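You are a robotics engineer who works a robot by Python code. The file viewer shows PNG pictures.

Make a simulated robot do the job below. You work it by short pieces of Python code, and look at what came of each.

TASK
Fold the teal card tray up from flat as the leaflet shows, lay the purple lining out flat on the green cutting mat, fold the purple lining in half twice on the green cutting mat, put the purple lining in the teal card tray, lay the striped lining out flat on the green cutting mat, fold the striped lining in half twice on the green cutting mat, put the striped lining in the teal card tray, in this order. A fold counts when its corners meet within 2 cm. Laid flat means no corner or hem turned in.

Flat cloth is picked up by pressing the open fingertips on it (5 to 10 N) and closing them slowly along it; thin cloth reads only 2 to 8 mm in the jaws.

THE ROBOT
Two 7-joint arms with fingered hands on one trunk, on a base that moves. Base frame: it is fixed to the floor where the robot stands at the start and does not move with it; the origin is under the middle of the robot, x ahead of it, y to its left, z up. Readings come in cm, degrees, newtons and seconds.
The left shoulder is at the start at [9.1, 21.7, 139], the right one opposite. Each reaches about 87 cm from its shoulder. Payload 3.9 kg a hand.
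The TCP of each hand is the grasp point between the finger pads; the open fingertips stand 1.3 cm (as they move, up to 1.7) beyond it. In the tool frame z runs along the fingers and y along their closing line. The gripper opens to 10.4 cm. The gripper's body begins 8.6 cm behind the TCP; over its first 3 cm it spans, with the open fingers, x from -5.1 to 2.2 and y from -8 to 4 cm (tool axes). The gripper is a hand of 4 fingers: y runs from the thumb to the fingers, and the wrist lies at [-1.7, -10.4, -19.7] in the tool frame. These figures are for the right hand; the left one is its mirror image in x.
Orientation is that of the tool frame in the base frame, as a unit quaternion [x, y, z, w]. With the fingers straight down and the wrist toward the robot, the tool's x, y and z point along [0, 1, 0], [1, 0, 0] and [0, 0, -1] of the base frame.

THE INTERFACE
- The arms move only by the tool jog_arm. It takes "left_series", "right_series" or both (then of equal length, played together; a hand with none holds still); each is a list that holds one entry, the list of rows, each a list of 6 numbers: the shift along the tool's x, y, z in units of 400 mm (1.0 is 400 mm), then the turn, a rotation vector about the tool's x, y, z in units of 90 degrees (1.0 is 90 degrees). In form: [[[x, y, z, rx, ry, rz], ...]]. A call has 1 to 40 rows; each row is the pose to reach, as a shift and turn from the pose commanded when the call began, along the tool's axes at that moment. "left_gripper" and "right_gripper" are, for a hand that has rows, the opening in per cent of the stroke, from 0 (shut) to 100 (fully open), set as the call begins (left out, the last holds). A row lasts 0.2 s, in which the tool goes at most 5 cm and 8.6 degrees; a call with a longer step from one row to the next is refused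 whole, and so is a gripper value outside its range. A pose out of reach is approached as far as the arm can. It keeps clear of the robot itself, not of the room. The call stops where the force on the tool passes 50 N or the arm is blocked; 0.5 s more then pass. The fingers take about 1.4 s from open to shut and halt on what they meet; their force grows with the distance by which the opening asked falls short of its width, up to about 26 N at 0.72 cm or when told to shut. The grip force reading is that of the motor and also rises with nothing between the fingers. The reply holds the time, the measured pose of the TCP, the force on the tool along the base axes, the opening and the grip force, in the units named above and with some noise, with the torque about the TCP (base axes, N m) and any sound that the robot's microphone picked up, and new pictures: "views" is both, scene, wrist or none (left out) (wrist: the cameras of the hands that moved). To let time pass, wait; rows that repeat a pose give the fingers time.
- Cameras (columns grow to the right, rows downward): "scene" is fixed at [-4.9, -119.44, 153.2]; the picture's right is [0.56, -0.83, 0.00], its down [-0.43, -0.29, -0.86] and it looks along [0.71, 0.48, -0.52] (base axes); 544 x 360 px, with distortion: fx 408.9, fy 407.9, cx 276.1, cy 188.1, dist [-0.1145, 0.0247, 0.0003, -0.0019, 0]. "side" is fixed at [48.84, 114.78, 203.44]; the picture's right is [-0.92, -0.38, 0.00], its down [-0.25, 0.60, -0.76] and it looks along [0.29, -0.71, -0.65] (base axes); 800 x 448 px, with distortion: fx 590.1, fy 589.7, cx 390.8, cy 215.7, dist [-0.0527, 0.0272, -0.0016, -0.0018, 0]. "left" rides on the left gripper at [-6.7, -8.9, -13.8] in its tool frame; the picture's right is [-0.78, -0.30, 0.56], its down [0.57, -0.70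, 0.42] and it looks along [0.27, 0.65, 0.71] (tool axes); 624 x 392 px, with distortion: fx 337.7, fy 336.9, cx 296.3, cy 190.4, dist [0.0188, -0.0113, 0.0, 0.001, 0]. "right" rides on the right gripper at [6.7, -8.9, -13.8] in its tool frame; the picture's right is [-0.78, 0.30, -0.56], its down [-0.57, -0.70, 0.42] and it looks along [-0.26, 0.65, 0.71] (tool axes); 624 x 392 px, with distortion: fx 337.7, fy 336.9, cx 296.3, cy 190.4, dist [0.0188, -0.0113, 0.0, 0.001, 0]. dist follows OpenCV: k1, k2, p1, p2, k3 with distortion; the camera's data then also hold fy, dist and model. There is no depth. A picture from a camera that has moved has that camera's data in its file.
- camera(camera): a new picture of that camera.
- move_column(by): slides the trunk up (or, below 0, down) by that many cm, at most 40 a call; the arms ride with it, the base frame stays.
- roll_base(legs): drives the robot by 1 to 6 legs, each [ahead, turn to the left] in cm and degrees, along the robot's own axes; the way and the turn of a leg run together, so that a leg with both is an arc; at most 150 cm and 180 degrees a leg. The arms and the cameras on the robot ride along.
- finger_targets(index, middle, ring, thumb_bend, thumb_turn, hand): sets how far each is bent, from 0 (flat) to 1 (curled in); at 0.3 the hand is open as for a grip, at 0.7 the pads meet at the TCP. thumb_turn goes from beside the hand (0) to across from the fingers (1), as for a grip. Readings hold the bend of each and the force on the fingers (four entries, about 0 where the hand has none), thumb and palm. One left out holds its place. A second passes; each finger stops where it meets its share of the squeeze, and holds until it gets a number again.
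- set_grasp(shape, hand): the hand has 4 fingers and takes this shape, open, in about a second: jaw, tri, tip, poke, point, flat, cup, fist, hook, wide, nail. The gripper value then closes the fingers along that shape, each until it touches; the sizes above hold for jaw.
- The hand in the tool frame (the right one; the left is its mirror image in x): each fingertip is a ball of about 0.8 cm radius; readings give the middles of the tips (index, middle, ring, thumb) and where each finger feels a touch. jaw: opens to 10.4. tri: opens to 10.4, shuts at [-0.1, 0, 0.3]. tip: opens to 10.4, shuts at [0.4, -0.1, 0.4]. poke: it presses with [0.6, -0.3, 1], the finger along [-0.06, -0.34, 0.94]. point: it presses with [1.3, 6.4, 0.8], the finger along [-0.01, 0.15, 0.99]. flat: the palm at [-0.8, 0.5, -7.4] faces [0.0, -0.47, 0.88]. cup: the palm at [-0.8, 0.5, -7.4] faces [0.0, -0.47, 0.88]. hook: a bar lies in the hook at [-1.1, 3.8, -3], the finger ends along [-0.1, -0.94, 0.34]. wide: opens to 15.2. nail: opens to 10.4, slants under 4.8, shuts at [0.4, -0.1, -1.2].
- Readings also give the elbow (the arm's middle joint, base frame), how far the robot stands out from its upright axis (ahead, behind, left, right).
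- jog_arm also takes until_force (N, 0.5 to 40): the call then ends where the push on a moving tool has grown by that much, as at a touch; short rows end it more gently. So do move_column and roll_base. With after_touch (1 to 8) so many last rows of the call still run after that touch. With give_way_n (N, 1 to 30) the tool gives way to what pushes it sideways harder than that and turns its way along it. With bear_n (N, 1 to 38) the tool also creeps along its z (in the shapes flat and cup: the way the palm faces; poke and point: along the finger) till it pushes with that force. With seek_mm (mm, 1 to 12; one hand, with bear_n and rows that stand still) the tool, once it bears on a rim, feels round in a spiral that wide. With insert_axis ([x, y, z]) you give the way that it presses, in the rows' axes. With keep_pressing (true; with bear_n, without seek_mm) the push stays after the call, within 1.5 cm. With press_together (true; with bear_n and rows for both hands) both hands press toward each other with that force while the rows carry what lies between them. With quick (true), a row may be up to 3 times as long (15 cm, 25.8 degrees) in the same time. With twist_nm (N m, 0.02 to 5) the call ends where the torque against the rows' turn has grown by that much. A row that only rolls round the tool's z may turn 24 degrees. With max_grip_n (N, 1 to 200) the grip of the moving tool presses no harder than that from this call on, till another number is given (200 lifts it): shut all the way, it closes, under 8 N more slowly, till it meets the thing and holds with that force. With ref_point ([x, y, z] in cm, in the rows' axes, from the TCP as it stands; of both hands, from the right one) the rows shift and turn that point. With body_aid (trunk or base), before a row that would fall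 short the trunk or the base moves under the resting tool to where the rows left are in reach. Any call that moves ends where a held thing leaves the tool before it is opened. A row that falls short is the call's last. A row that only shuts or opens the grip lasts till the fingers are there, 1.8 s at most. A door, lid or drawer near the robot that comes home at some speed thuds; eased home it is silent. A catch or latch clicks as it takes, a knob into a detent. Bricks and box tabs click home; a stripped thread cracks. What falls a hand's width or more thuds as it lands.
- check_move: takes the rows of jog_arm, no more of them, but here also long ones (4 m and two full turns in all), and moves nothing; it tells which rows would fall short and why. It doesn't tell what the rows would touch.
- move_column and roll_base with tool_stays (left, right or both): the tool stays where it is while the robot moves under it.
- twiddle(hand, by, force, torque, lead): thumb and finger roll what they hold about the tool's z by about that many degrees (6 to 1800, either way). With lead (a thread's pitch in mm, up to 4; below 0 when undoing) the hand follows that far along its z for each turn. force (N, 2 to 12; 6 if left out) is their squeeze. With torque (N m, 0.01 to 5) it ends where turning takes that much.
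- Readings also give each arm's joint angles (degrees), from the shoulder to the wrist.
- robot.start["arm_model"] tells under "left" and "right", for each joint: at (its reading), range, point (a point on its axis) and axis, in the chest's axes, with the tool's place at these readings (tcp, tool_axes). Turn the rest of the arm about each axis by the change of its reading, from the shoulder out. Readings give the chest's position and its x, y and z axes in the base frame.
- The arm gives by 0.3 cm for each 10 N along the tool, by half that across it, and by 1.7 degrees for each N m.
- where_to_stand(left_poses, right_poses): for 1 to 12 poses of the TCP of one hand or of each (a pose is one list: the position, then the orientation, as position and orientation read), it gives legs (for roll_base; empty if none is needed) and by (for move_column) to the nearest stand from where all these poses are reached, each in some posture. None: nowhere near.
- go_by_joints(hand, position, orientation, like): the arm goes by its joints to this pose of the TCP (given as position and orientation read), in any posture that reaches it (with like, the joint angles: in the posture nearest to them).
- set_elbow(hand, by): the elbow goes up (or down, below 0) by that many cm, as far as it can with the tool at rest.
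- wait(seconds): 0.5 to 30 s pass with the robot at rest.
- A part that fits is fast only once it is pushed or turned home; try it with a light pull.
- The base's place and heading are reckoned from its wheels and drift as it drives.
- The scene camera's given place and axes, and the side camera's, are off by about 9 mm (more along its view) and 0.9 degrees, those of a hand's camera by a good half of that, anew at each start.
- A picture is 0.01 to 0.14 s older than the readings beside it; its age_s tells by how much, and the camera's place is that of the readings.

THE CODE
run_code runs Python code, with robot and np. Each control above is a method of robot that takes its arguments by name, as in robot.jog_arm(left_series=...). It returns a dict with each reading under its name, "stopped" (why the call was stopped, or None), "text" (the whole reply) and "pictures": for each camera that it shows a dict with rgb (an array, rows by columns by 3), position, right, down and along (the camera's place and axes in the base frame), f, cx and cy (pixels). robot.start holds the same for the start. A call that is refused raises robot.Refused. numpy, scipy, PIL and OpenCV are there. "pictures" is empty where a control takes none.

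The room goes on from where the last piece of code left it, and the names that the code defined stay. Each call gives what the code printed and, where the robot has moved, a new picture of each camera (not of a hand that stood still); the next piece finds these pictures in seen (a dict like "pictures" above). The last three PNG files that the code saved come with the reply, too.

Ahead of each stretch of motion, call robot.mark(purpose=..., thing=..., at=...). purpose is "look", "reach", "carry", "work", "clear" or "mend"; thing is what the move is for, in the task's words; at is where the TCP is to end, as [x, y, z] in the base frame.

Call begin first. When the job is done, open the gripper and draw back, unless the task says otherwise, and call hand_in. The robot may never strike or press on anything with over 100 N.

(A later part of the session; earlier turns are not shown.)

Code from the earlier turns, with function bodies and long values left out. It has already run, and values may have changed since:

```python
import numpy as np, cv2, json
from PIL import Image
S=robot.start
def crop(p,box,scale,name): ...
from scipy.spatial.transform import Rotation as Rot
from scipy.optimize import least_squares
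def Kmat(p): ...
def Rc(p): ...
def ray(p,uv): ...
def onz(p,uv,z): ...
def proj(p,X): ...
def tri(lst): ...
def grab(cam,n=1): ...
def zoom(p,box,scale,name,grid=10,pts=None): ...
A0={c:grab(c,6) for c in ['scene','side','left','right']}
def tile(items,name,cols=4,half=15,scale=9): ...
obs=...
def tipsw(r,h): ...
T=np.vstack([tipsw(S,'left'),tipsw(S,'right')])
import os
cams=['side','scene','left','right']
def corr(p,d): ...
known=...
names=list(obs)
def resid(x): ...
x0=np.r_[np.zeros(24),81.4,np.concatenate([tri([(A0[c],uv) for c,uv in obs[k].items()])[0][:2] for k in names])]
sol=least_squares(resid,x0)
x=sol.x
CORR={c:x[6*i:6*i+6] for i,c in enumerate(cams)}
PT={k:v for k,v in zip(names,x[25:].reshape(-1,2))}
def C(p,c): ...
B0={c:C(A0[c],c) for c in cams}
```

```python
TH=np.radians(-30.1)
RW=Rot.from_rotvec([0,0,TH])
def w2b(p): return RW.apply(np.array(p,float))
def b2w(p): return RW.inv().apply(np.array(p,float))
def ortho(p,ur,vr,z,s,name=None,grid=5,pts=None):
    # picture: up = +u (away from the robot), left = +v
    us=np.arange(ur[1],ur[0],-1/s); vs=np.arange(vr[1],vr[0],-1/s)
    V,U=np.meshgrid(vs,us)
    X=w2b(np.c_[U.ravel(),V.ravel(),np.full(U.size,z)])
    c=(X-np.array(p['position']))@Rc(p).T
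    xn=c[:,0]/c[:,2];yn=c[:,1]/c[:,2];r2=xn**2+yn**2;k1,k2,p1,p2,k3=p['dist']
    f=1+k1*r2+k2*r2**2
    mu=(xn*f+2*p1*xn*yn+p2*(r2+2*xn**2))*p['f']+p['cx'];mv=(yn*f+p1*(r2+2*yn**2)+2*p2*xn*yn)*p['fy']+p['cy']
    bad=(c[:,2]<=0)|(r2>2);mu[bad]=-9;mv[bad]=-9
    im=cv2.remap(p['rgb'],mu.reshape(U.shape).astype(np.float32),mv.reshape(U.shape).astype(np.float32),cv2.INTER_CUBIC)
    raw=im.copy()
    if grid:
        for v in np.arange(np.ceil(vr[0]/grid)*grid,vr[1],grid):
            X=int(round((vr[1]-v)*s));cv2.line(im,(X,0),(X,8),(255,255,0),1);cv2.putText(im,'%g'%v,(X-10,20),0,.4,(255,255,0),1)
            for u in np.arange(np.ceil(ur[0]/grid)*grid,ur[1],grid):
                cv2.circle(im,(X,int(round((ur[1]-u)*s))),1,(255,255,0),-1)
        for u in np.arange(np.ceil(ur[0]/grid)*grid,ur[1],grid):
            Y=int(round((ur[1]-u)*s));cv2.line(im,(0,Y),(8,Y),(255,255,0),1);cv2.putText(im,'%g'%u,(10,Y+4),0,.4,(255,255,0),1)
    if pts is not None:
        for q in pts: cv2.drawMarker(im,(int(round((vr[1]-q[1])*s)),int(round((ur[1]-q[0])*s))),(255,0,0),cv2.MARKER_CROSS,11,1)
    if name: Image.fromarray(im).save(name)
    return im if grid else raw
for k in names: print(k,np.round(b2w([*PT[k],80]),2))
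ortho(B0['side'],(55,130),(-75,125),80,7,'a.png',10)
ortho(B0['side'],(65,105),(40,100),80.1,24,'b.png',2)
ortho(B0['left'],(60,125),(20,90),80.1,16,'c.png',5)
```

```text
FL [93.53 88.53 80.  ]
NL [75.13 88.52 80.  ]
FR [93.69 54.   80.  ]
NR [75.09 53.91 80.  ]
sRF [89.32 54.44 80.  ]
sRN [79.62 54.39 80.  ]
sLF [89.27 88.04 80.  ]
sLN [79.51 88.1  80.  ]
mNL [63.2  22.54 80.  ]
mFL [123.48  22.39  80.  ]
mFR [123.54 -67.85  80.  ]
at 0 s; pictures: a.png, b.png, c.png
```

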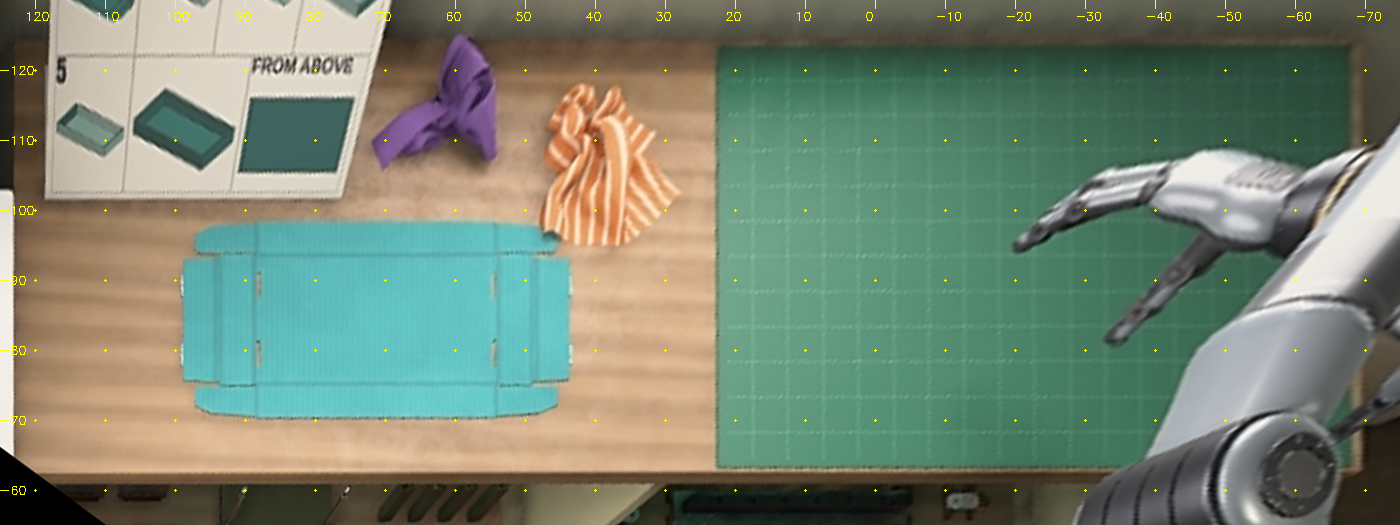

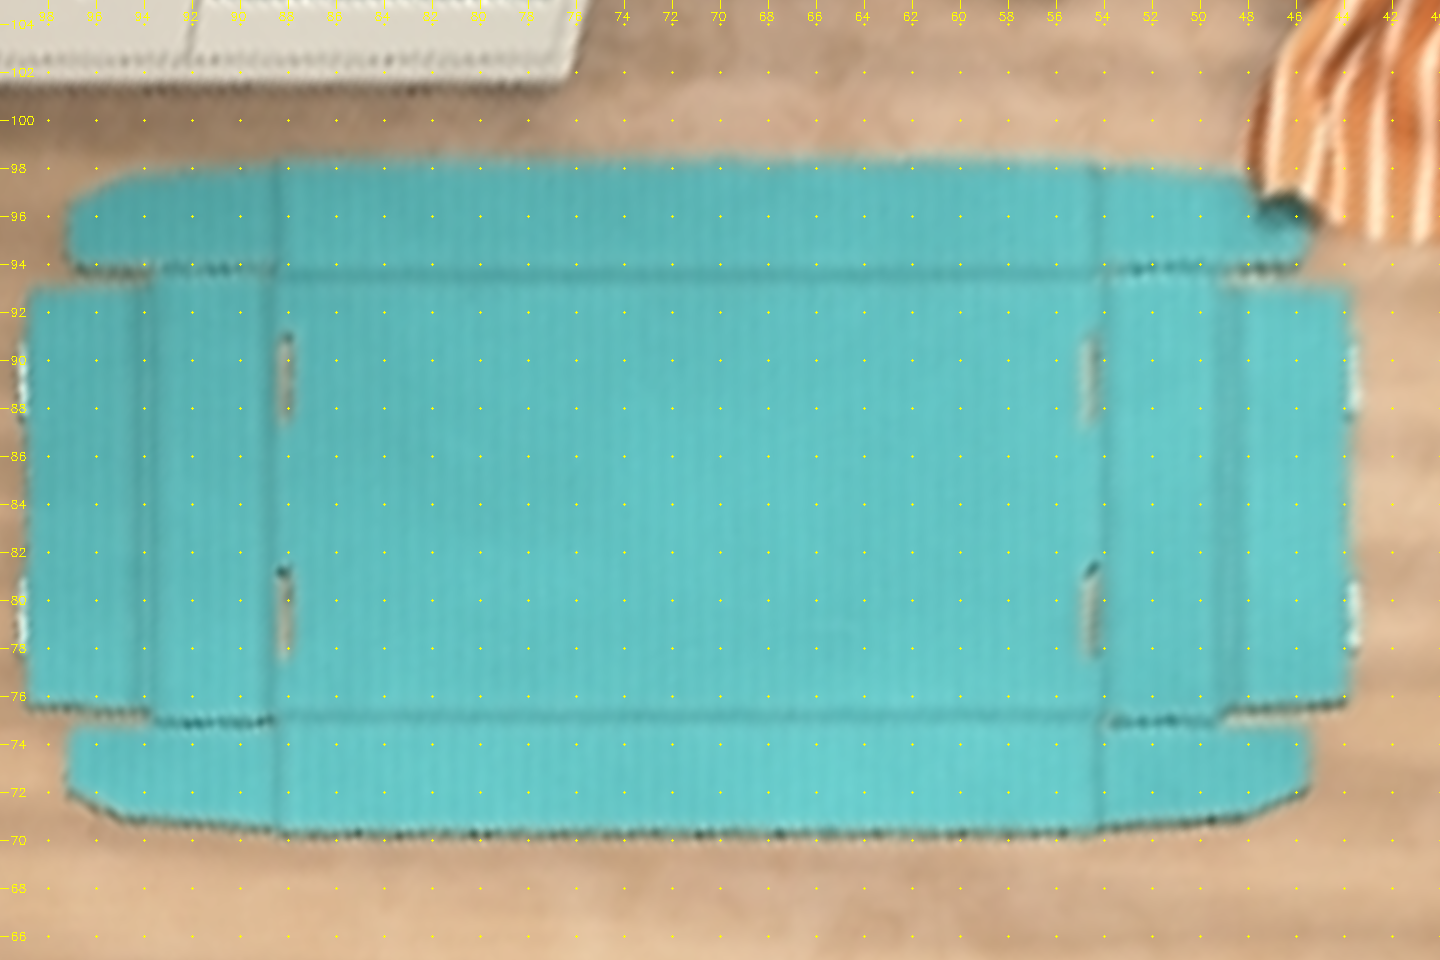

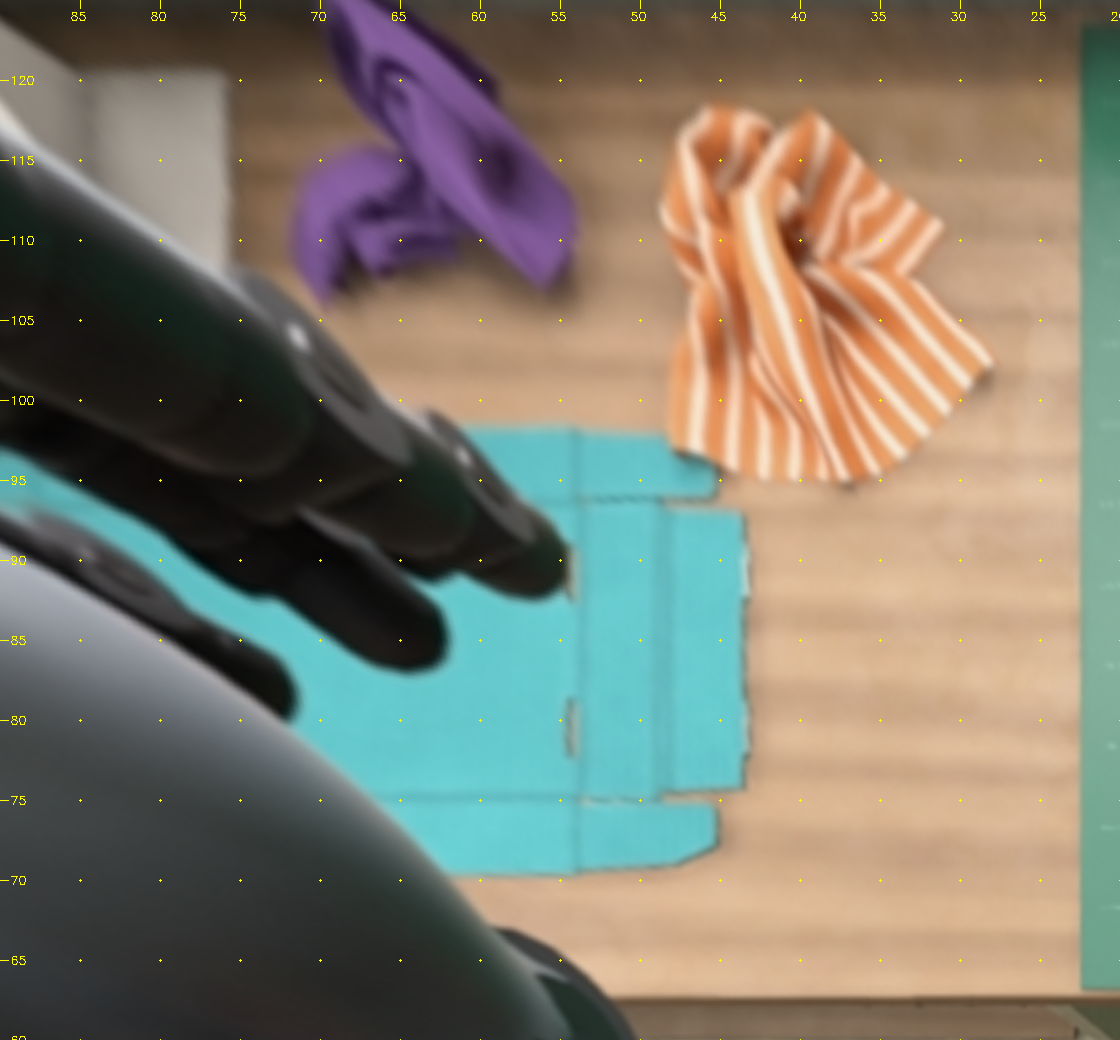

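```python
zoom(A0['scene'],(0,170,200,360),5,'a.png',10)
zoom(A0['side'],(560,200,800,448),4,'b.png',20)
print('stool feet',b2w(onz(B0['scene'],[(62,287),(3,310),(52,255)],0)))
print('stool seat',[np.round(b2w(onz(B0['scene'],[(31,204),(5,222)],z)),1) for z in (45,60)])
def T3(l):
    X,e=tri([(B0[c],uv) for c,uv in l.items()]);return np.round(b2w(X),1),e
print('back sill left',T3({'side':(225,172),'scene':(235,75),'left':(192,57)}))
print('back sill right',T3({'side':(514,73),'scene':(405,190)}))
print('left sill',T3({'side':(124,339),'scene':(166,80)}))
print('leaflet top R',T3({'side':(244.5,168.5),'scene':(227,60),'left':(172.5,42.5)}))
print('leaflet top L',T3({'side':(92,227.5),'scene':(201.5,43.5),'left':(90.5,94)}))
print('cams',{c:np.round(b2w(B0[c]['position']),1) for c in cams})
print('base',b2w(onz(B0['side'],[(612,408),(630,401),(600,440),(690,415)],25)),onz(B0['side'],[(612,408),(630,401),(600,440),(690,415)],25))
def Rtool(yaw=0,pitch=0,roll=0):
    # in the bench frame; yaw about z; pitch>0 swings the fingers ahead (about tool x); roll about tool y
    R0=Rot.from_matrix(np.array([[0,1,0],[1,0,0],[0,0,-1]]).T)
    return Rot.from_euler('z',yaw,degrees=True)*R0*Rot.from_euler('x',-pitch,degrees=True)*Rot.from_euler('y',roll,degrees=True)
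def poseB(p,R): return list(w2b(p))+list((RW*R).as_quat())
print(Rtool(0,20).as_matrix())
print(robot.where_to_stand(left_poses=[poseB([84,80,81],Rtool(-30)),poseB([84,98,81],Rtool(-90))],right_poses=[poseB([98,66,81],Rtool(0)),poseB([71,66,81],Rtool(0)),poseB([84,44,81],Rtool(90))])['text'])
```

```text
stool feet [[ 17.75768461  79.11566626   0.        ]
 [-11.37447026  73.98289474   0.        ]
 [ 12.78582458 109.73963482   0.        ]]
stool seat [array([[15.4, 93.4, 45. ],
       [ 4.3, 81.8, 45. ]]), array([[21.1, 65.8, 60. ],
       [11.5, 55.9, 60. ]])]
back sill left (array([122.6,  80. ,  99.1]), [array([ 3.2, 10.1]), array([ 1.2, -3.3]), array([-0.9, -5.8])])
back sill right (array([123.7, -39.7,  97.6]), [array([-0.7, -1.8]), array([-1.7,  2.3])])
left sill (array([ 95.9, 123.1,  87.1]), [array([-0.8, -1.4]), array([-0.4,  0.6])])
leaflet top R (array([116.9,  76.5, 106. ]), [array([-0.5, -0.8]), array([-0.4,  0.4]), array([ 0.3, -0.2])])
leaflet top L (array([117. , 118.5, 106. ]), [array([-0.2,  0. ]), array([-0.3,  0.3]), array([-0. , -0.7])])
cams {'side': array([-15.5, 124. , 203.5]), 'scene': array([  56.5, -105.6,  153.2]), 'left': array([ 51.2,   9.9, 133.9]), 'right': array([ 41.5, -15.2, 123.3])}
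base [[ 25.50320146  -0.30162808  25.        ]
 [ 23.38327504  -7.44617463  25.        ]
 [ 20.52473999  12.389854    25.        ]
 [  7.52025742 -19.11976844  25.        ]] [[ 21.91286125 -13.05108333  25.        ]
 [ 16.49573709 -18.16903206  25.        ]
 [ 23.97065277   0.42572231  25.        ]
 [ -3.08260777 -20.31298467  25.        ]]
[[ 0.          0.93969262  0.34202014]
 [ 1.          0.          0.        ]
 [ 0.          0.34202014 -0.93969262]]
legs: [[0.0, 26.6], [67.08, 0.0], [0.0, -56.6]]
by: -30.0
at 0 s; pictures: scene, side, a.png, b.png
```

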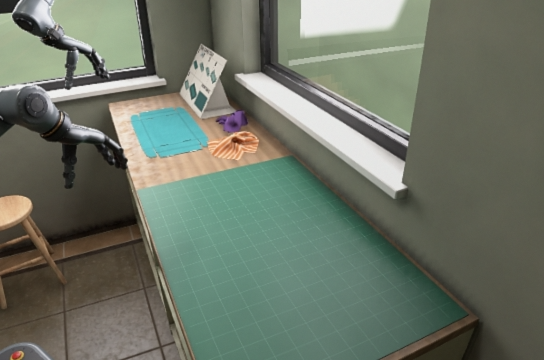

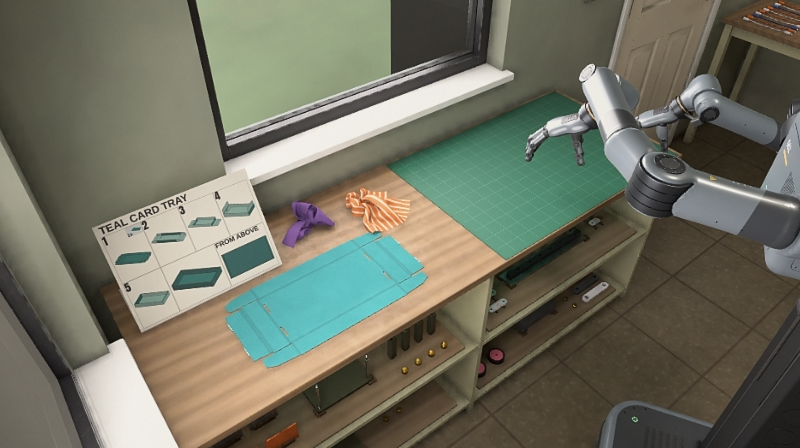

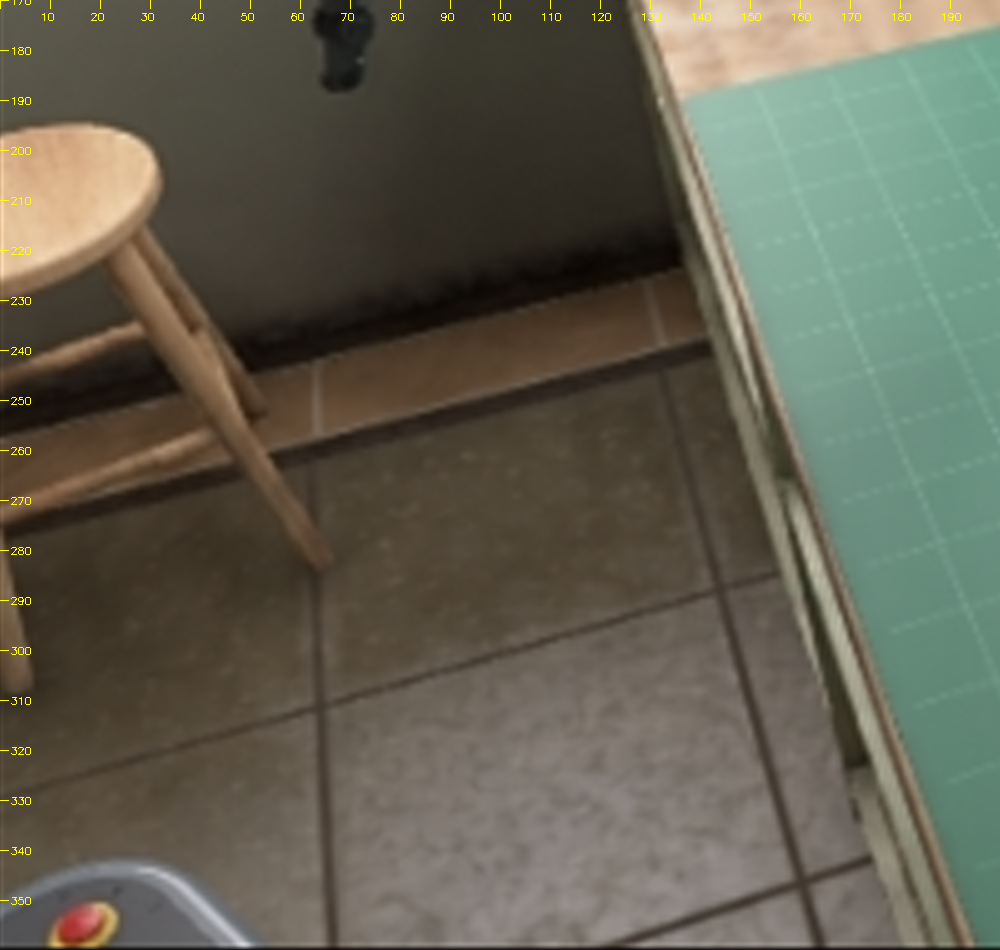

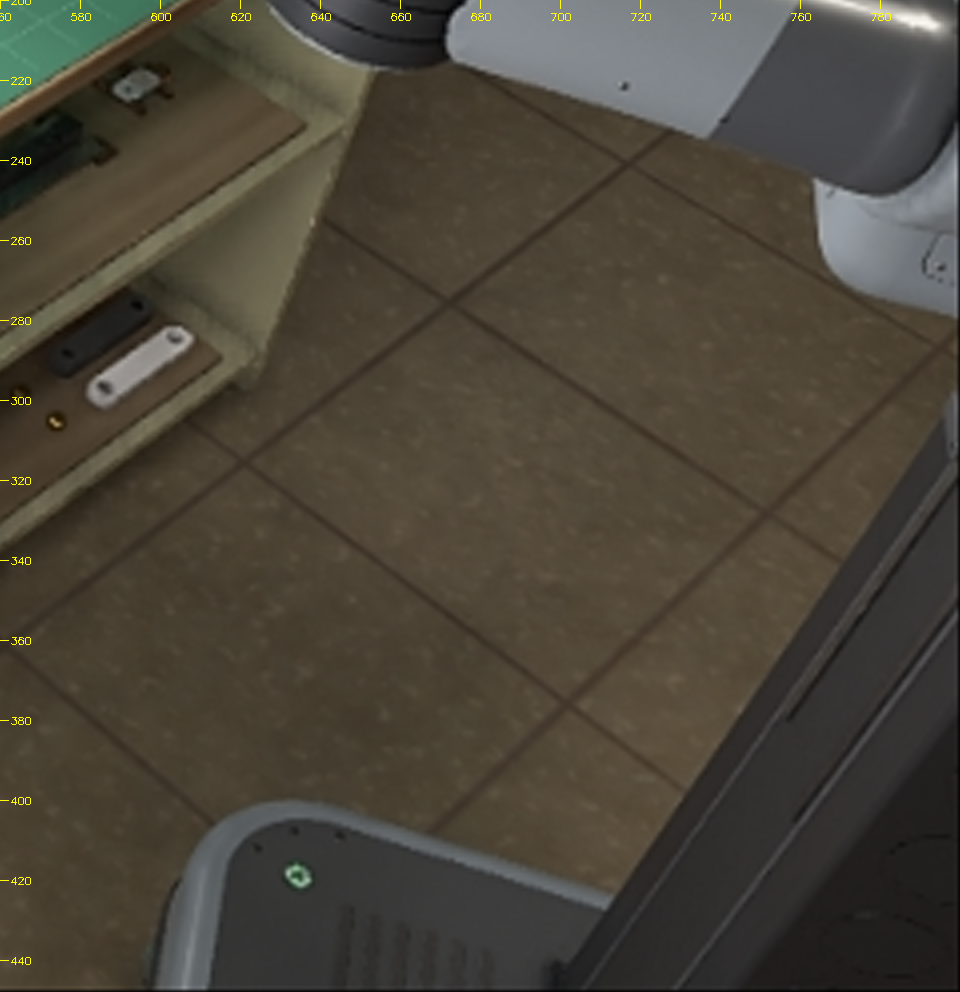

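```python
AM=S['arm_model']
def fk(h,q):
    m=AM[h];R=np.eye(3);t=np.zeros(3);pts=[]
    for i in range(7):
        a=np.array(m['axis'][i]);a=a/np.linalg.norm(a);p=np.array(m['point'][i])
        pts.append(R@p+t)
        Ri=Rot.from_rotvec(a*np.radians(q[i]-m['at'][i])).as_matrix()
        t=R@(p-Ri@p)+t;R=R@Ri
    return R@np.array(m['tcp'])+t,R@np.array(m['tool_axes']).T,np.array(pts)
def ik(h,p,R,q0,w=0.01):
    lo,hi=np.array(AM[h]['range']).T
    Rm=R.as_matrix()
    def f(q):
        a,b,_=fk(h,q);return np.r_[a-p,Rot.from_matrix(b@Rm.T).as_rotvec()*30,(q-q0)*w]
    s=least_squares(f,np.clip(q0,lo+1,hi-1),bounds=(lo,hi));return s.x,np.linalg.norm(s.fun[:6])
print(onz(B0['scene'],[(25,343),(33,345),(50,358),(5,346)],25),b2w(onz(B0['scene'],[(64,284),(3,310),(52,253)],0)))
def drive(legs,st=(0,0,30.1)):
    x,y,th=st;out=[]
    for d,t in legs:
        for i in range(30):
            th+=t/60;x+=d/30*np.cos(np.radians(th));y+=d/30*np.sin(np.radians(th));th+=t/60;out.append((x,y,th))
    return np.array(out)
def clear(tr):
    c=[];
    for x,y,th in tr:
        R=Rot.from_euler('z',th,degrees=True).as_matrix()[:2,:2]
        ds=[]
        for f in [(19.5,81.5),(-11,74),(4,78)]:
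            q=np.abs(R.T@(np.array(f)-[x,y]))-[17.5,13.5];ds.append(np.linalg.norm(np.maximum(q,0))-7-2)
        front=x+abs(R[0,0])*17.5+abs(R[0,1])*13.5+7
        c.append((min(ds),62.7-front))
    return np.min(c,0)
for legs in [[[10,40],[42,0],[10,-60]],[[15,40],[32,0],[16,-60]],[[20,42],[24,0],[20,-62]],[[15,38],[30,0],[16,-56]]]:
    tr=drive(legs);print(legs,np.round(tr[-1],1),np.round(clear(tr),1))
```

```text
[[19.32310317 14.60167992 25.        ]
 [20.79415001 11.13967275 25.        ]
 [21.66600753  0.31796994 25.        ]
 [13.64812251 19.65113229 25.        ]] [[ 18.84085225  81.08510964   0.        ]
 [-11.37447026  73.98289474   0.        ]
 [ 12.78871827 111.70727103   0.        ]]
[[10, 40], [42, 0], [10, -60]] [27.9 53.2 10.1] [1.1 8.2]
[[15, 40], [32, 0], [16, -60]] [32.  51.2 10.1] [5.1 4.1]
[[20, 42], [24, 0], [20, -62]] [34.  50.6 10.1] [6.8 2.1]
[[15, 38], [30, 0], [16, -56]] [32.6 48.9 12.1] [7.8 3.2]
at 0 s; pictures: none, as the robot has not moved
```

```python
def ik_st(h,pW,RWt,st,cz,q0,w=0.01):
    Rb=Rot.from_euler('z',st[2],degrees=True)
    p=Rb.inv().apply(np.array(pW,float)-[st[0],st[1],cz]);R=Rb.inv()*RWt
    q,e=ik(h,p,R,np.array(q0,float),w)
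    el=Rb.apply(fk(h,q)[2][3])+[st[0],st[1],cz]
    return q,e,el
st=drive([[15,39],[31,0],[16,-59]])[-1];print(st)
qL=S['left_joint angles'];qR=S['right_joint angles']
for cz in (122,114):
  print('cz',cz)
  for h,p,R in [('left',[82,80,81],Rtool(-45)),('left',[81,97,81],Rtool(-90)),('left',[81,86,81],Rtool(-90)),('left',[81,95,81],Rtool(0)),('right',[94,64,81],Rtool(0)),('right',[68,64,81],Rtool(0)),('right',[81,45,81],Rtool(90)),('right',[81,60,81],Rtool(90)),('right',[81,96,81],Rtool(90))]:
    q,e,el=ik_st(h,p,R,st,cz,qL if h=='left' else qR)
    print(h,p,np.round(q),round(e,2),np.round(el))
```

```text
[32.38556165 49.91899623 10.1       ]
cz 122
left [82, 80, 81] [ 100.   53. -140.   90. -155.  -15. -103.] 0.04 [ 59.  91. 131.]
left [81, 97, 81] [  82.   43. -147.   39. -164.  -75. -132.] 0.1 [ 61.  90. 121.]
left [81, 86, 81] [  95.   43. -147.   64. -164.  -57. -128.] 0.05 [ 62.  88. 127.]
left [81, 95, 81] [  51.   82.  -84.   86.  -95.   17. -169.] 0.12 [ 44. 101. 121.]
right [94, 64, 81] [ 32.  -6. -35.  66. -16. -72.  58.] 0.06 [59. 38. 99.]
right [68, 64, 81] [ -7.  -4. -61. 102. -41. -86.  65.] 0.05 [40. 33. 93.]
right [81, 45, 81] [  7.  29. -20. 111.  59. -80. -48.] 0.03 [52. 18. 97.]
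right [81, 60, 81] [ 19.  14. -33. 100.  45. -77. -37.] 0.03 [56. 27. 96.]
right [81, 96, 81] [ 76. -23. -78.  26.  87. -34. -23.] 5.73 [ 61.  52. 113.]
cz 114
left [82, 80, 81] [ 116.   56. -147.   99. -160.  -17.  -93.] 0.05 [ 57.  90. 129.]
left [81, 97, 81] [  89.   48. -147.   40. -164.  -82. -128.] 2.43 [ 60.  91. 117.]
left [81, 86, 81] [ 103.   48. -147.   69. -164.  -62. -125.] 2.62 [ 60.  89. 124.]
left [81, 95, 81] [  56.   91.  -81.   95.  -90.   24. -171.] 0.09 [ 41. 102. 117.]
right [94, 64, 81] [ 35.  -4. -34.  76. -12. -83.  54.] 0.05 [60. 38. 92.]
right [68, 64, 81] [  -0.   -6.  -63.  111.  -38. -100.   61.] 0.04 [43. 35. 85.]
right [81, 45, 81] [ 11.  32. -16. 120.  64. -88. -39.] 0.02 [54. 17. 90.]
right [81, 60, 81] [ 24.  16. -31. 108.  49. -85. -29.] 0.03 [59. 26. 89.]
right [81, 96, 81] [ 84. -23. -68.  25.  85. -43. -23.] 3.72 [ 62.  53. 109.]
at 0 s; pictures: none, as the robot has not moved
```

```python
def best_post(h,p,R,st,cz,n=25,seed=0):
    rng=np.random.default_rng(seed);lo,hi=np.array(AM[h]['range']).T;out=[]
    for i in range(n):
        q,e,el=ik_st(h,p,R,st,cz,rng.uniform(lo,hi)*0.7,0.002)
        if e<0.2: out.append((round(float(np.min(np.minimum(q-lo,hi-q)))),np.round(q),np.round(el)))
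    out.sort(key=lambda a:-a[0]);return out
for o in best_post('left',[82,80,83],Rtool(-45),st,122,30)[:14]: print(o)
print()
for o in best_post('left',[81,97,81],Rtool(-90),st,122,20)[:6]: print(o)
```

```text
(43, array([  13.,   37.,   -9.,   86., -114.,   69.,  129.]), array([ 42.,  91., 100.]))
(42, array([  14.,   41.,  -13.,   86., -110.,   66.,  130.]), array([ 42.,  92., 101.]))
(41, array([  15.,   43.,  -15.,   86., -108.,   64.,  131.]), array([ 42.,  93., 102.]))
(41, array([  15.,   43.,  -15.,   86., -108.,   64.,  131.]), array([ 42.,  93., 102.]))
(40, array([  16.,   46.,  -19.,   85., -105.,   61.,  132.]), array([ 42.,  94., 103.]))
(39, array([ 11.,  35., -16., 105.,  57., -71., -31.]), array([41., 90., 99.]))
(39, array([ 10.,  33., -14., 105.,  55., -73., -32.]), array([41., 89., 98.]))
(38, array([ 12.,  41., -20., 106.,  60., -66., -28.]), array([ 41.,  92., 101.]))
(36, array([  11.,   23.,    5.,   87., -127.,   79.,  122.]), array([42., 86., 97.]))
(36, array([ 29.,  66., -49., 108.,  76., -42., -17.]), array([ 44.,  99., 112.]))
(36, array([ 30.,  67., -50., 108.,  76., -42., -17.]), array([ 44., 100., 112.]))
(34, array([ 10.,  21.,  -6., 104.,  47., -81., -39.]), array([42., 84., 96.]))
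(32, array([  74.,   73., -115.,   93.,  -25.,   16.,  102.]), array([ 51.,  99., 124.]))
(31, array([ 10.,  17.,  -3., 104.,  44., -84., -41.]), array([42., 82., 95.]))

(33, array([ 55.,  56., -87.,  35., -36.,  80.,  52.]), array([ 53.,  96., 114.]))
(32, array([ 53.,  56., -82.,  34., -40.,  81.,  53.]), array([ 53.,  96., 114.]))
(32, array([ 53.,  56., -84.,  34., -39.,  80.,  52.]), array([ 53.,  96., 114.]))
(29, array([  66.,   57., -118.,   40.,  -11.,   75.,   46.]), array([ 55.,  96., 117.]))
(22, array([ 41.,  46., -28.,  29., -89.,  93.,  56.]), array([ 53.,  94., 109.]))
(17, array([  39.,   40.,   -6.,   30., -110.,   98.,   56.]), array([ 53.,  92., 108.]))
at 0 s; pictures: none, as the robot has not moved
```

```python
qN=[12,41,-20,106,60,-66,-28]
for cz in (122,118):
  print('cz',cz)
  for h,p,R in [('left',[82,80,81],Rtool(-45)),('left',[80,78,81],Rtool(-90)),('left',[80,97,81],Rtool(-90)),('left',[80,93,81],Rtool(-90)),('left',[80,84,81],Rtool(-90)),('left',[80,84,88],Rtool(-90)),('left',[92,90,83],Rtool(-30)),('left',[70,90,83],Rtool(-30)),('right',[80,64,81],Rtool(45)),('right',[92,48,83],Rtool(0))]:
    q,e,el=ik_st(h,p,R,st,cz,qN if h=='left' else [10,30,-10,100,40,-80,10])
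    print(h,p,np.round(q),round(e,2),np.round(el))
q1,e,el=ik_st('left',[80,80,97],Rtool(-45),st,121,qN);print(q1,e,el)
Rb=Rot.from_euler('z',st[2],degrees=True)
for t in np.linspace(0,1,11):
    a,b,pts=fk('left',np.array(qL)*(1-t)+q1*t)
    print(np.round(Rb.apply(a)+[st[0],st[1],121]),np.round(Rb.apply(b[:,2]),2),np.round(Rb.apply(pts[3])+[st[0],st[1],121]))
print(np.round(Rb.apply(fk('right',qR)[0])+[st[0],st[1],121]))
```

```text
cz 122
left [82, 80, 81] [ 12.  40. -21. 104.  60. -64. -30.] 0.0 [ 41.  92. 100.]
left [80, 78, 81] [ 23.  39. -24.  92.  80. -86. -72.] 0.02 [ 47.  91. 102.]
left [80, 97, 81] [ 33.  44. -15.  60.  84. -97. -99.] 0.06 [ 50.  94. 106.]
left [80, 93, 81] [ 29.  43. -15.  70.  84. -95. -92.] 0.04 [ 48.  93. 105.]
left [80, 84, 81] [ 24.  41. -20.  85.  82. -90. -80.] 0.03 [ 47.  92. 103.]
left [80, 84, 88] [ 25.  44. -15.  93.  86. -95. -73.] 0.02 [ 47.  94. 105.]
left [92, 90, 83] [ 29.  38. -19.  77.  61. -62. -29.] 0.02 [ 49.  91. 103.]
left [70, 90, 83] [-16.  44.   2. 121.  60. -65. -27.] 0.01 [ 27.  92. 102.]
right [80, 64, 81] [ 13.   9. -46. 102.   5. -68.  19.] 0.02 [52. 29. 94.]
right [92, 48, 83] [ 15.  13. -31.  98.  -7. -77.  47.] 0.02 [54. 26. 95.]
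cz 118
left [82, 80, 81] [ 13.  42. -19. 108.  61. -69. -26.] 0.0 [41. 93. 97.]
left [80, 78, 81] [ 24.  41. -22.  96.  82. -89. -68.] 0.02 [47. 92. 99.]
left [80, 97, 81] [  32.   46.  -12.   67.   86. -100.  -94.] 0.05 [ 49.  95. 103.]
left [80, 93, 81] [ 28.  46. -13.  76.  86. -98. -88.] 0.04 [ 48.  94. 102.]
left [80, 84, 81] [ 25.  43. -17.  90.  85. -93. -76.] 0.02 [ 46.  93. 100.]
left [80, 84, 88] [ 27.  46. -13.  96.  89. -98. -69.] 0.02 [ 47.  95. 102.]
left [92, 90, 83] [ 29.  40. -17.  82.  62. -66. -26.] 0.01 [ 49.  92. 100.]
left [70, 90, 83] [-16.  44.   6. 126.  61. -71. -25.] 0.01 [27. 92. 98.]
right [80, 64, 81] [ 16.  10. -46. 107.   7. -74.  20.] 0.02 [54. 29. 91.]
right [92, 48, 83] [ 17.  14. -30. 103.  -5. -83.  46.] 0.02 [55. 26. 92.]
[ 16.2298249   48.81148636  -8.75696429 121.45058793  69.76777809
 -81.60644985 -15.65531378] 0.007552851014692438 [ 41.86213451  95.5124936  103.42961712]
[ 91.  50. 105.] [ 0.  0. -1.] [ 65.  80. 126.]
[ 86.  40. 107.] [-0.22 -0.55 -0.81] [ 65.  82. 123.]
[ 82.  35. 116.] [-0.31 -0.9  -0.3 ] [ 64.  84. 120.]
[ 84.  37. 127.] [-0.16 -0.94  0.3 ] [ 63.  86. 117.]
[ 89.  45. 136.] [ 0.17 -0.67  0.72] [ 61.  88. 114.]
[ 95.  56. 137.] [ 0.57 -0.24  0.79] [ 58.  90. 111.]
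[100.  67. 132.] [0.86 0.15 0.49] [ 55.  91. 109.]
[101.  76. 123.] [ 0.93  0.36 -0.02] [ 52.  93. 107.]
[ 98.  80. 112.] [ 0.77  0.36 -0.53] [ 49.  94. 105.]
[ 90.  81. 102.] [ 0.43  0.2  -0.88] [ 46.  95. 104.]
[80. 80. 97.] [ 0. -0. -1.] [ 42.  96. 103.]
[76. 17. 93.]
at 0 s; pictures: none, as the robot has not moved
```

```python
LAST={}
def upd(r):
    global LAST
    LAST.update({k:v for k,v in r.items() if k!='pictures'}); return r
def pos(h): return b2w(LAST[h+'_position'])
def ori(h): return RW.inv()*Rot.from_quat(LAST[h+'_orientation'])
def tips(h): return pos(h)+ori(h).apply(np.array(LAST[h+'_fingertips']))
def frc(h): return b2w(LAST[h+'_contact_force'])
def show(hs=('left','right'),tip=False):
    print('t',LAST['time_s'],'stopped',LAST['stopped'])
    for h in hs:
        print(' ',h,np.round(pos(h),2),'F',np.round(frc(h),1),'open',LAST[h+'_opening'],'grip',LAST[h+'_grip_force'],'ff',LAST[h+'_finger forces'],'q',np.round(LAST[h+'_joint angles']).astype(int).tolist(),'el',np.round(b2w(LAST[h+'_elbow'])))
        if tip: print('   tips',np.round(tips(h),2).tolist())
def mark(purpose,thing,p): robot.mark(purpose=purpose,thing=thing,at=[float(a) for a in w2b(p)])
mark('reach','teal card tray',[84,80,82])
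r=upd(robot.roll_base(legs=[[15,39],[31.5,0],[16,-59]]))
print(r['text'])
if not r['stopped']:
    r=upd(robot.move_column(by=-15)); show()
print(b2w([*LAST['robot x, y, heading'][:2],0]),LAST['robot x, y, heading'][2]+30.1)
```

```text
time_s: 6.7
left_position: [105.23, -3.43, 120.51]
left_orientation: [0.823, 0.568, 0.0, 0.0]
left_contact_force: [-0.2, -0.4, 0.5]
left_wrist_torque: [-0.01, 0.02, 0.01]
left_opening: 10.37
left_grip_force: 0.1
left_shape: jaw
left_bend: [0.3, 0.3, 0.3, 0.3, 0.98]
left_finger forces: [0.1, 0.1, 0.0, 0.0, 0.1, 0.0]
left_fingertips: [[-1.15, 5.89, 0.28], [1.06, 5.95, 0.43], [3.53, 6.0, -0.04], [0.03, -5.96, 0.04]]
left_joint angles: [93.1, 29.2, -73.0, 80.1, -118.8, 79.4, -107.6]
left_elbow: [98.35, 36.07, 142.23]
right_position: [74.73, -24.22, 109.38]
right_orientation: [0.823, 0.568, 0.0, 0.0]
right_contact_force: [-0.6, 0.1, -0.8]
right_wrist_torque: [-0.03, 0.01, 0.05]
right_opening: 10.39
right_grip_force: 0.0
right_shape: jaw
right_bend: [0.3, 0.3, 0.3, 0.3, 0.98]
right_finger forces: [0.1, 0.0, 0.0, 0.1, 0.0, 0.0]
right_fingertips: [[1.17, 5.9, 0.29], [-1.13, 6.02, 0.32], [-3.51, 6.01, 0.02], [0.0, -5.99, 0.17]]
right_joint angles: [-34.8, 40.2, 23.5, 143.3, 44.7, -72.7, 12.0]
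right_elbow: [33.59, -9.05, 119.05]
trunk travel left (down, up): [-82.2, 11.8]
robot x, y, heading: [53.94, 26.98, -20.4]
stands out: [66.0, 23.5, 30.7, 48.4]
chest position: [54.33, 26.87, 136.81]
chest axes: [[0.9353, -0.3539, 0.0001], [0.3539, 0.9353, -0.0003], [0.0001, 0.0003, 1.0]]
t 9.1 stopped None
  left [ 92.63  49.69 105.55] F [-0.5  0.7  0. ] open 10.37 grip 0.0 ff [0.0, 0.0, 0.0, 0.1, 0.0, 0.0] q [93, 29, -73, 80, -119, 80, -108] el [ 67.  80. 127.]
  right [76.9  16.57 94.37] F [-1.1 -0.1 -0.4] open 10.39 grip 0.0 ff [0.1, 0.0, 0.1, 0.0, 0.0, 0.0] q [-35, 40, 24, 143, 45, -73, 12] el [ 34.   9. 104.]
[33.13550794 50.39327449  0.        ] 9.700000000000003
at 9 s; pictures: scene, right, left, side
```

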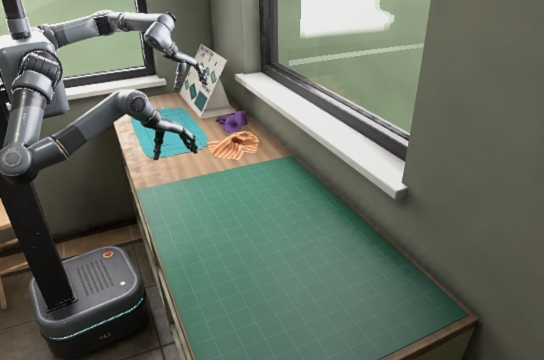

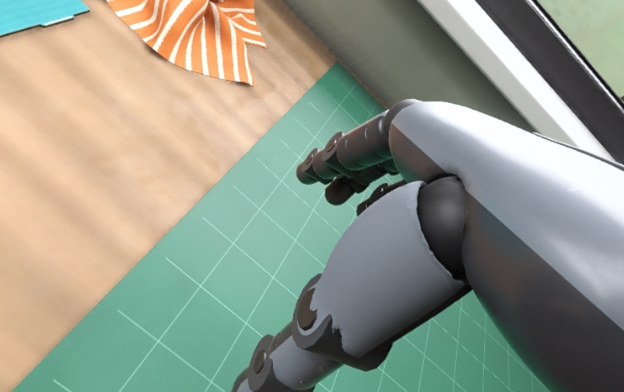

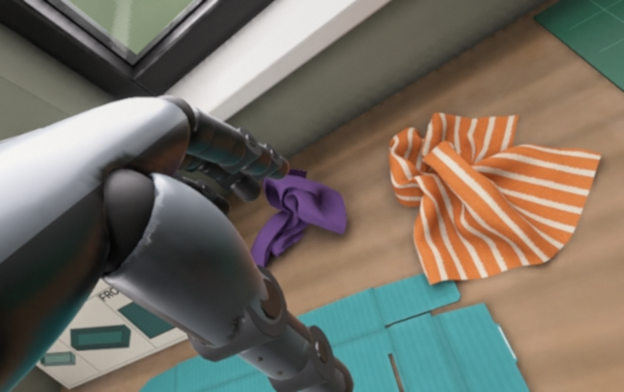

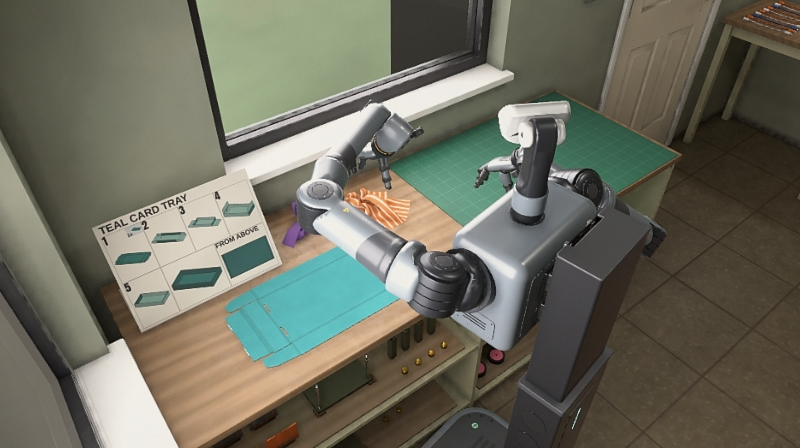

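```python
def G(c,n=3): return C(grab(c,n),c)
A1={c:G(c,4) for c in cams}
a=ortho(A1['left'],(80,126),(15,85),80.1,15,None,2)
Image.fromarray(a).save('a.png')
ortho(A1['right'],(60,126),(0,60),80.1,15,'b.png',2)
zoom(A1['right'],(0,0,280,100),4,'c.png',20)
```

```text
at 9 s; pictures: a.png, b.png, c.png
```

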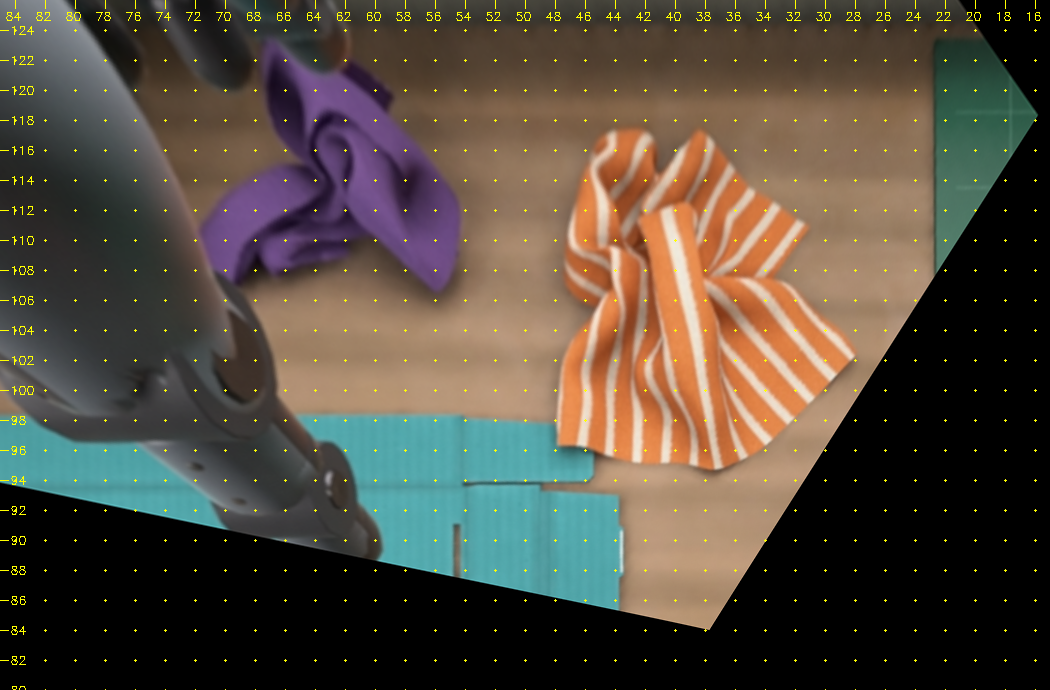

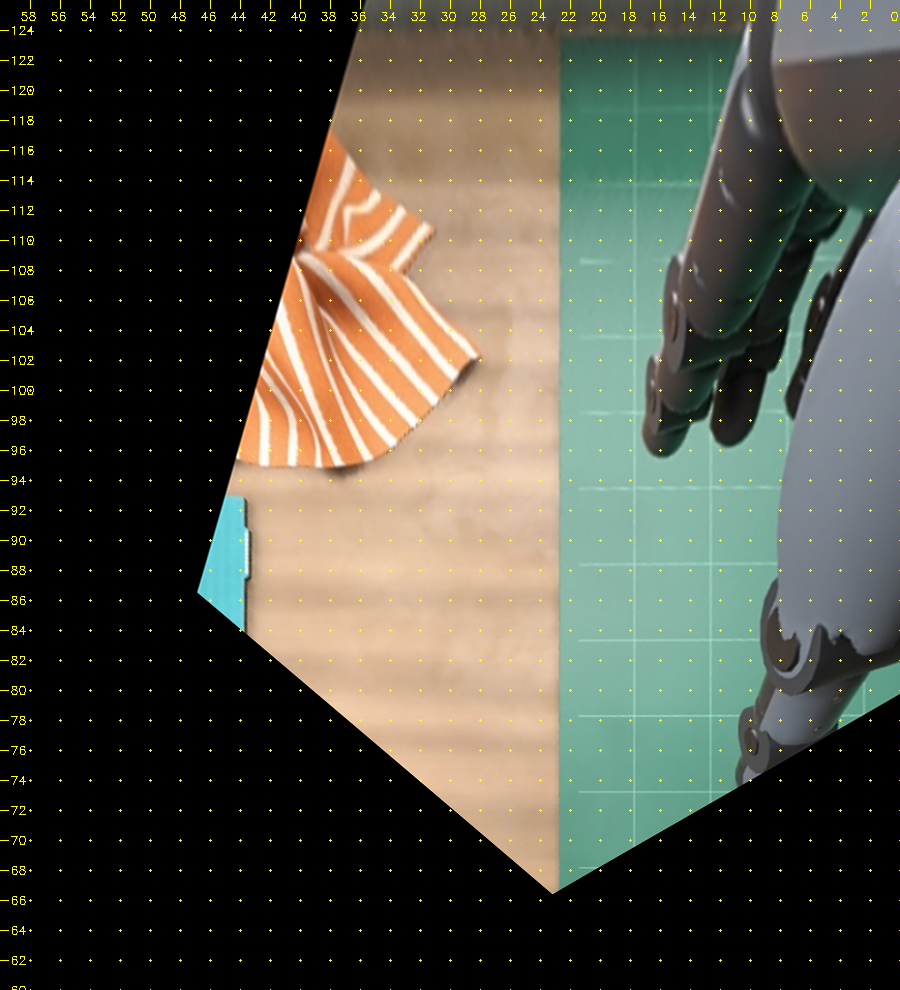

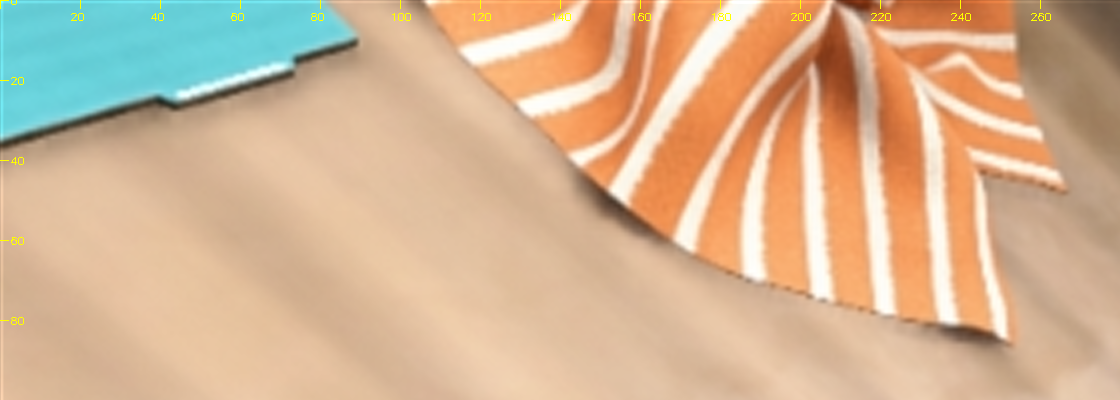

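```python
from scipy.spatial.transform import Slerp
def cmd(h):
    R=ori(h);f=R.inv().apply(frc(h))
    if np.linalg.norm(f)<2.5: f=f*0
    return pos(h)-R.apply(f*np.array([.015,.015,.03])),R
def rows_of(h,poses,c=None):
    p0,R0=c or cmd(h)
    return [[float(a) for a in np.r_[R0.inv().apply(np.array(p)-p0)/40,(R0.inv()*R).as_rotvec()/(np.pi/2)]] for p,R in poses]
def dense(start,wps,step=4.0,ang=7.5,n=None,smooth=True):
    P=[np.array(start[0],float)];Rs=[start[1]]
    for w in wps:
        P.append(np.array(w[0],float));Rs.append(w[1] if w[1] is not None else Rs[-1])
    P=np.array(P);Rs=Rot.concatenate(Rs)
    d=np.maximum(np.maximum(np.linalg.norm(np.diff(P,axis=0),axis=1)/step,np.degrees((Rs[:-1].inv()*Rs[1:]).magnitude())/ang),1e-3)
    s=np.r_[0,np.cumsum(d)];N=max(int(np.ceil(s[-1]-1e-6)),1)
    if n: N=max(N,n)
    ts=np.linspace(0,s[-1],N+1)[1:];ts[-1]=s[-1]
    sl=Slerp(s,Rs)
    return [(np.array([np.interp(t,s,P[:,k]) for k in range(3)]),sl(t)) for t in ts]
def play(left=None,right=None,lg=None,rg=None,**kw):
    a={};n=max(len(x) for x in (left,right) if x)
    assert n<=40,n
    for h,ps,g in (('left',left,lg),('right',right,rg)):
        if ps:
            ps=list(ps)+[ps[-1]]*(n-len(ps));a[h+'_series']=[rows_of(h,ps)]
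            if g is not None: a[h+'_gripper']=float(g)
    r=upd(robot.jog_arm(**a,**kw))
    if r['stopped']: print('STOP:',r['stopped'])
    for l in r['text'].split('\n'):
        if not l.startswith(('left_','right_','time_s','trunk travel','robot x','stands out','chest ')): print('  >',l)
    return r
def go(left=None,right=None,lg=None,rg=None,step=4.0,ang=7.5,hold=0,n=None,**kw):
    L=dense(cmd('left'),left,step,ang,n) if left else None;R=dense(cmd('right'),right,step,ang,n) if right else None
    if L and R:
        m=max(len(L),len(R));L=dense(cmd('left'),left,step,ang,m);R=dense(cmd('right'),right,step,ang,m)
    if L: L=L+[L[-1]]*hold
    if R: R=R+[R[-1]]*hold
    return play(L,R,lg,rg,**kw)
def chk(left=None,right=None):
    a={}
    L=dense(cmd('left'),left,8,15) if left else None;R=dense(cmd('right'),right,8,15) if right else None
    if L and R:
        m=max(len(L),len(R));L=dense(cmd('left'),left,8,15,m);R=dense(cmd('right'),right,8,15,m)
    if L:a['left_series']=[rows_of('left',L)]
    if R:a['right_series']=[rows_of('right',R)]
    print(robot.check_move(**a)['text'])
st=np.array([*b2w(LAST['chest position'])[:2],9.4])
q1,e,el=ik_st('left',[83.4,80,90],Rtool(-90),st,121.8,qN);print(q1,e,el)
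mark('reach','teal card tray',[83.4,80,81.4])
pb=poseB([83.4,80,90],Rtool(-90))
r=upd(robot.go_by_joints(hand='left',position=pb[:3],orientation=pb[3:],like=[float(a) for a in q1]));show()
```

```text
[ 29.19772779  41.83804676 -17.89089031  94.69473805  85.27703073
 -94.4325753  -66.0650292 ] 0.01999933646088529 [ 50.2793708   93.3347201  104.45543879]
t 13.9 stopped None
  left [83.38 80.2  89.99] F [-0.2 -0.1  0.3] open 10.38 grip 0.0 ff [0.0, 0.0, 0.0, 0.0, 0.0, 0.0] q [29, 42, -18, 95, 85, -94, -66] el [ 50.  93. 105.]
  right [76.9  16.48 94.35] F [-0.3  0.4 -1. ] open 10.39 grip 0.1 ff [0.1, 0.0, 0.0, 0.0, 0.1, 0.1] q [-35, 40, 24, 143, 45, -72, 12] el [ 33.   9. 104.]
at 14 s; pictures: scene, left, side
```

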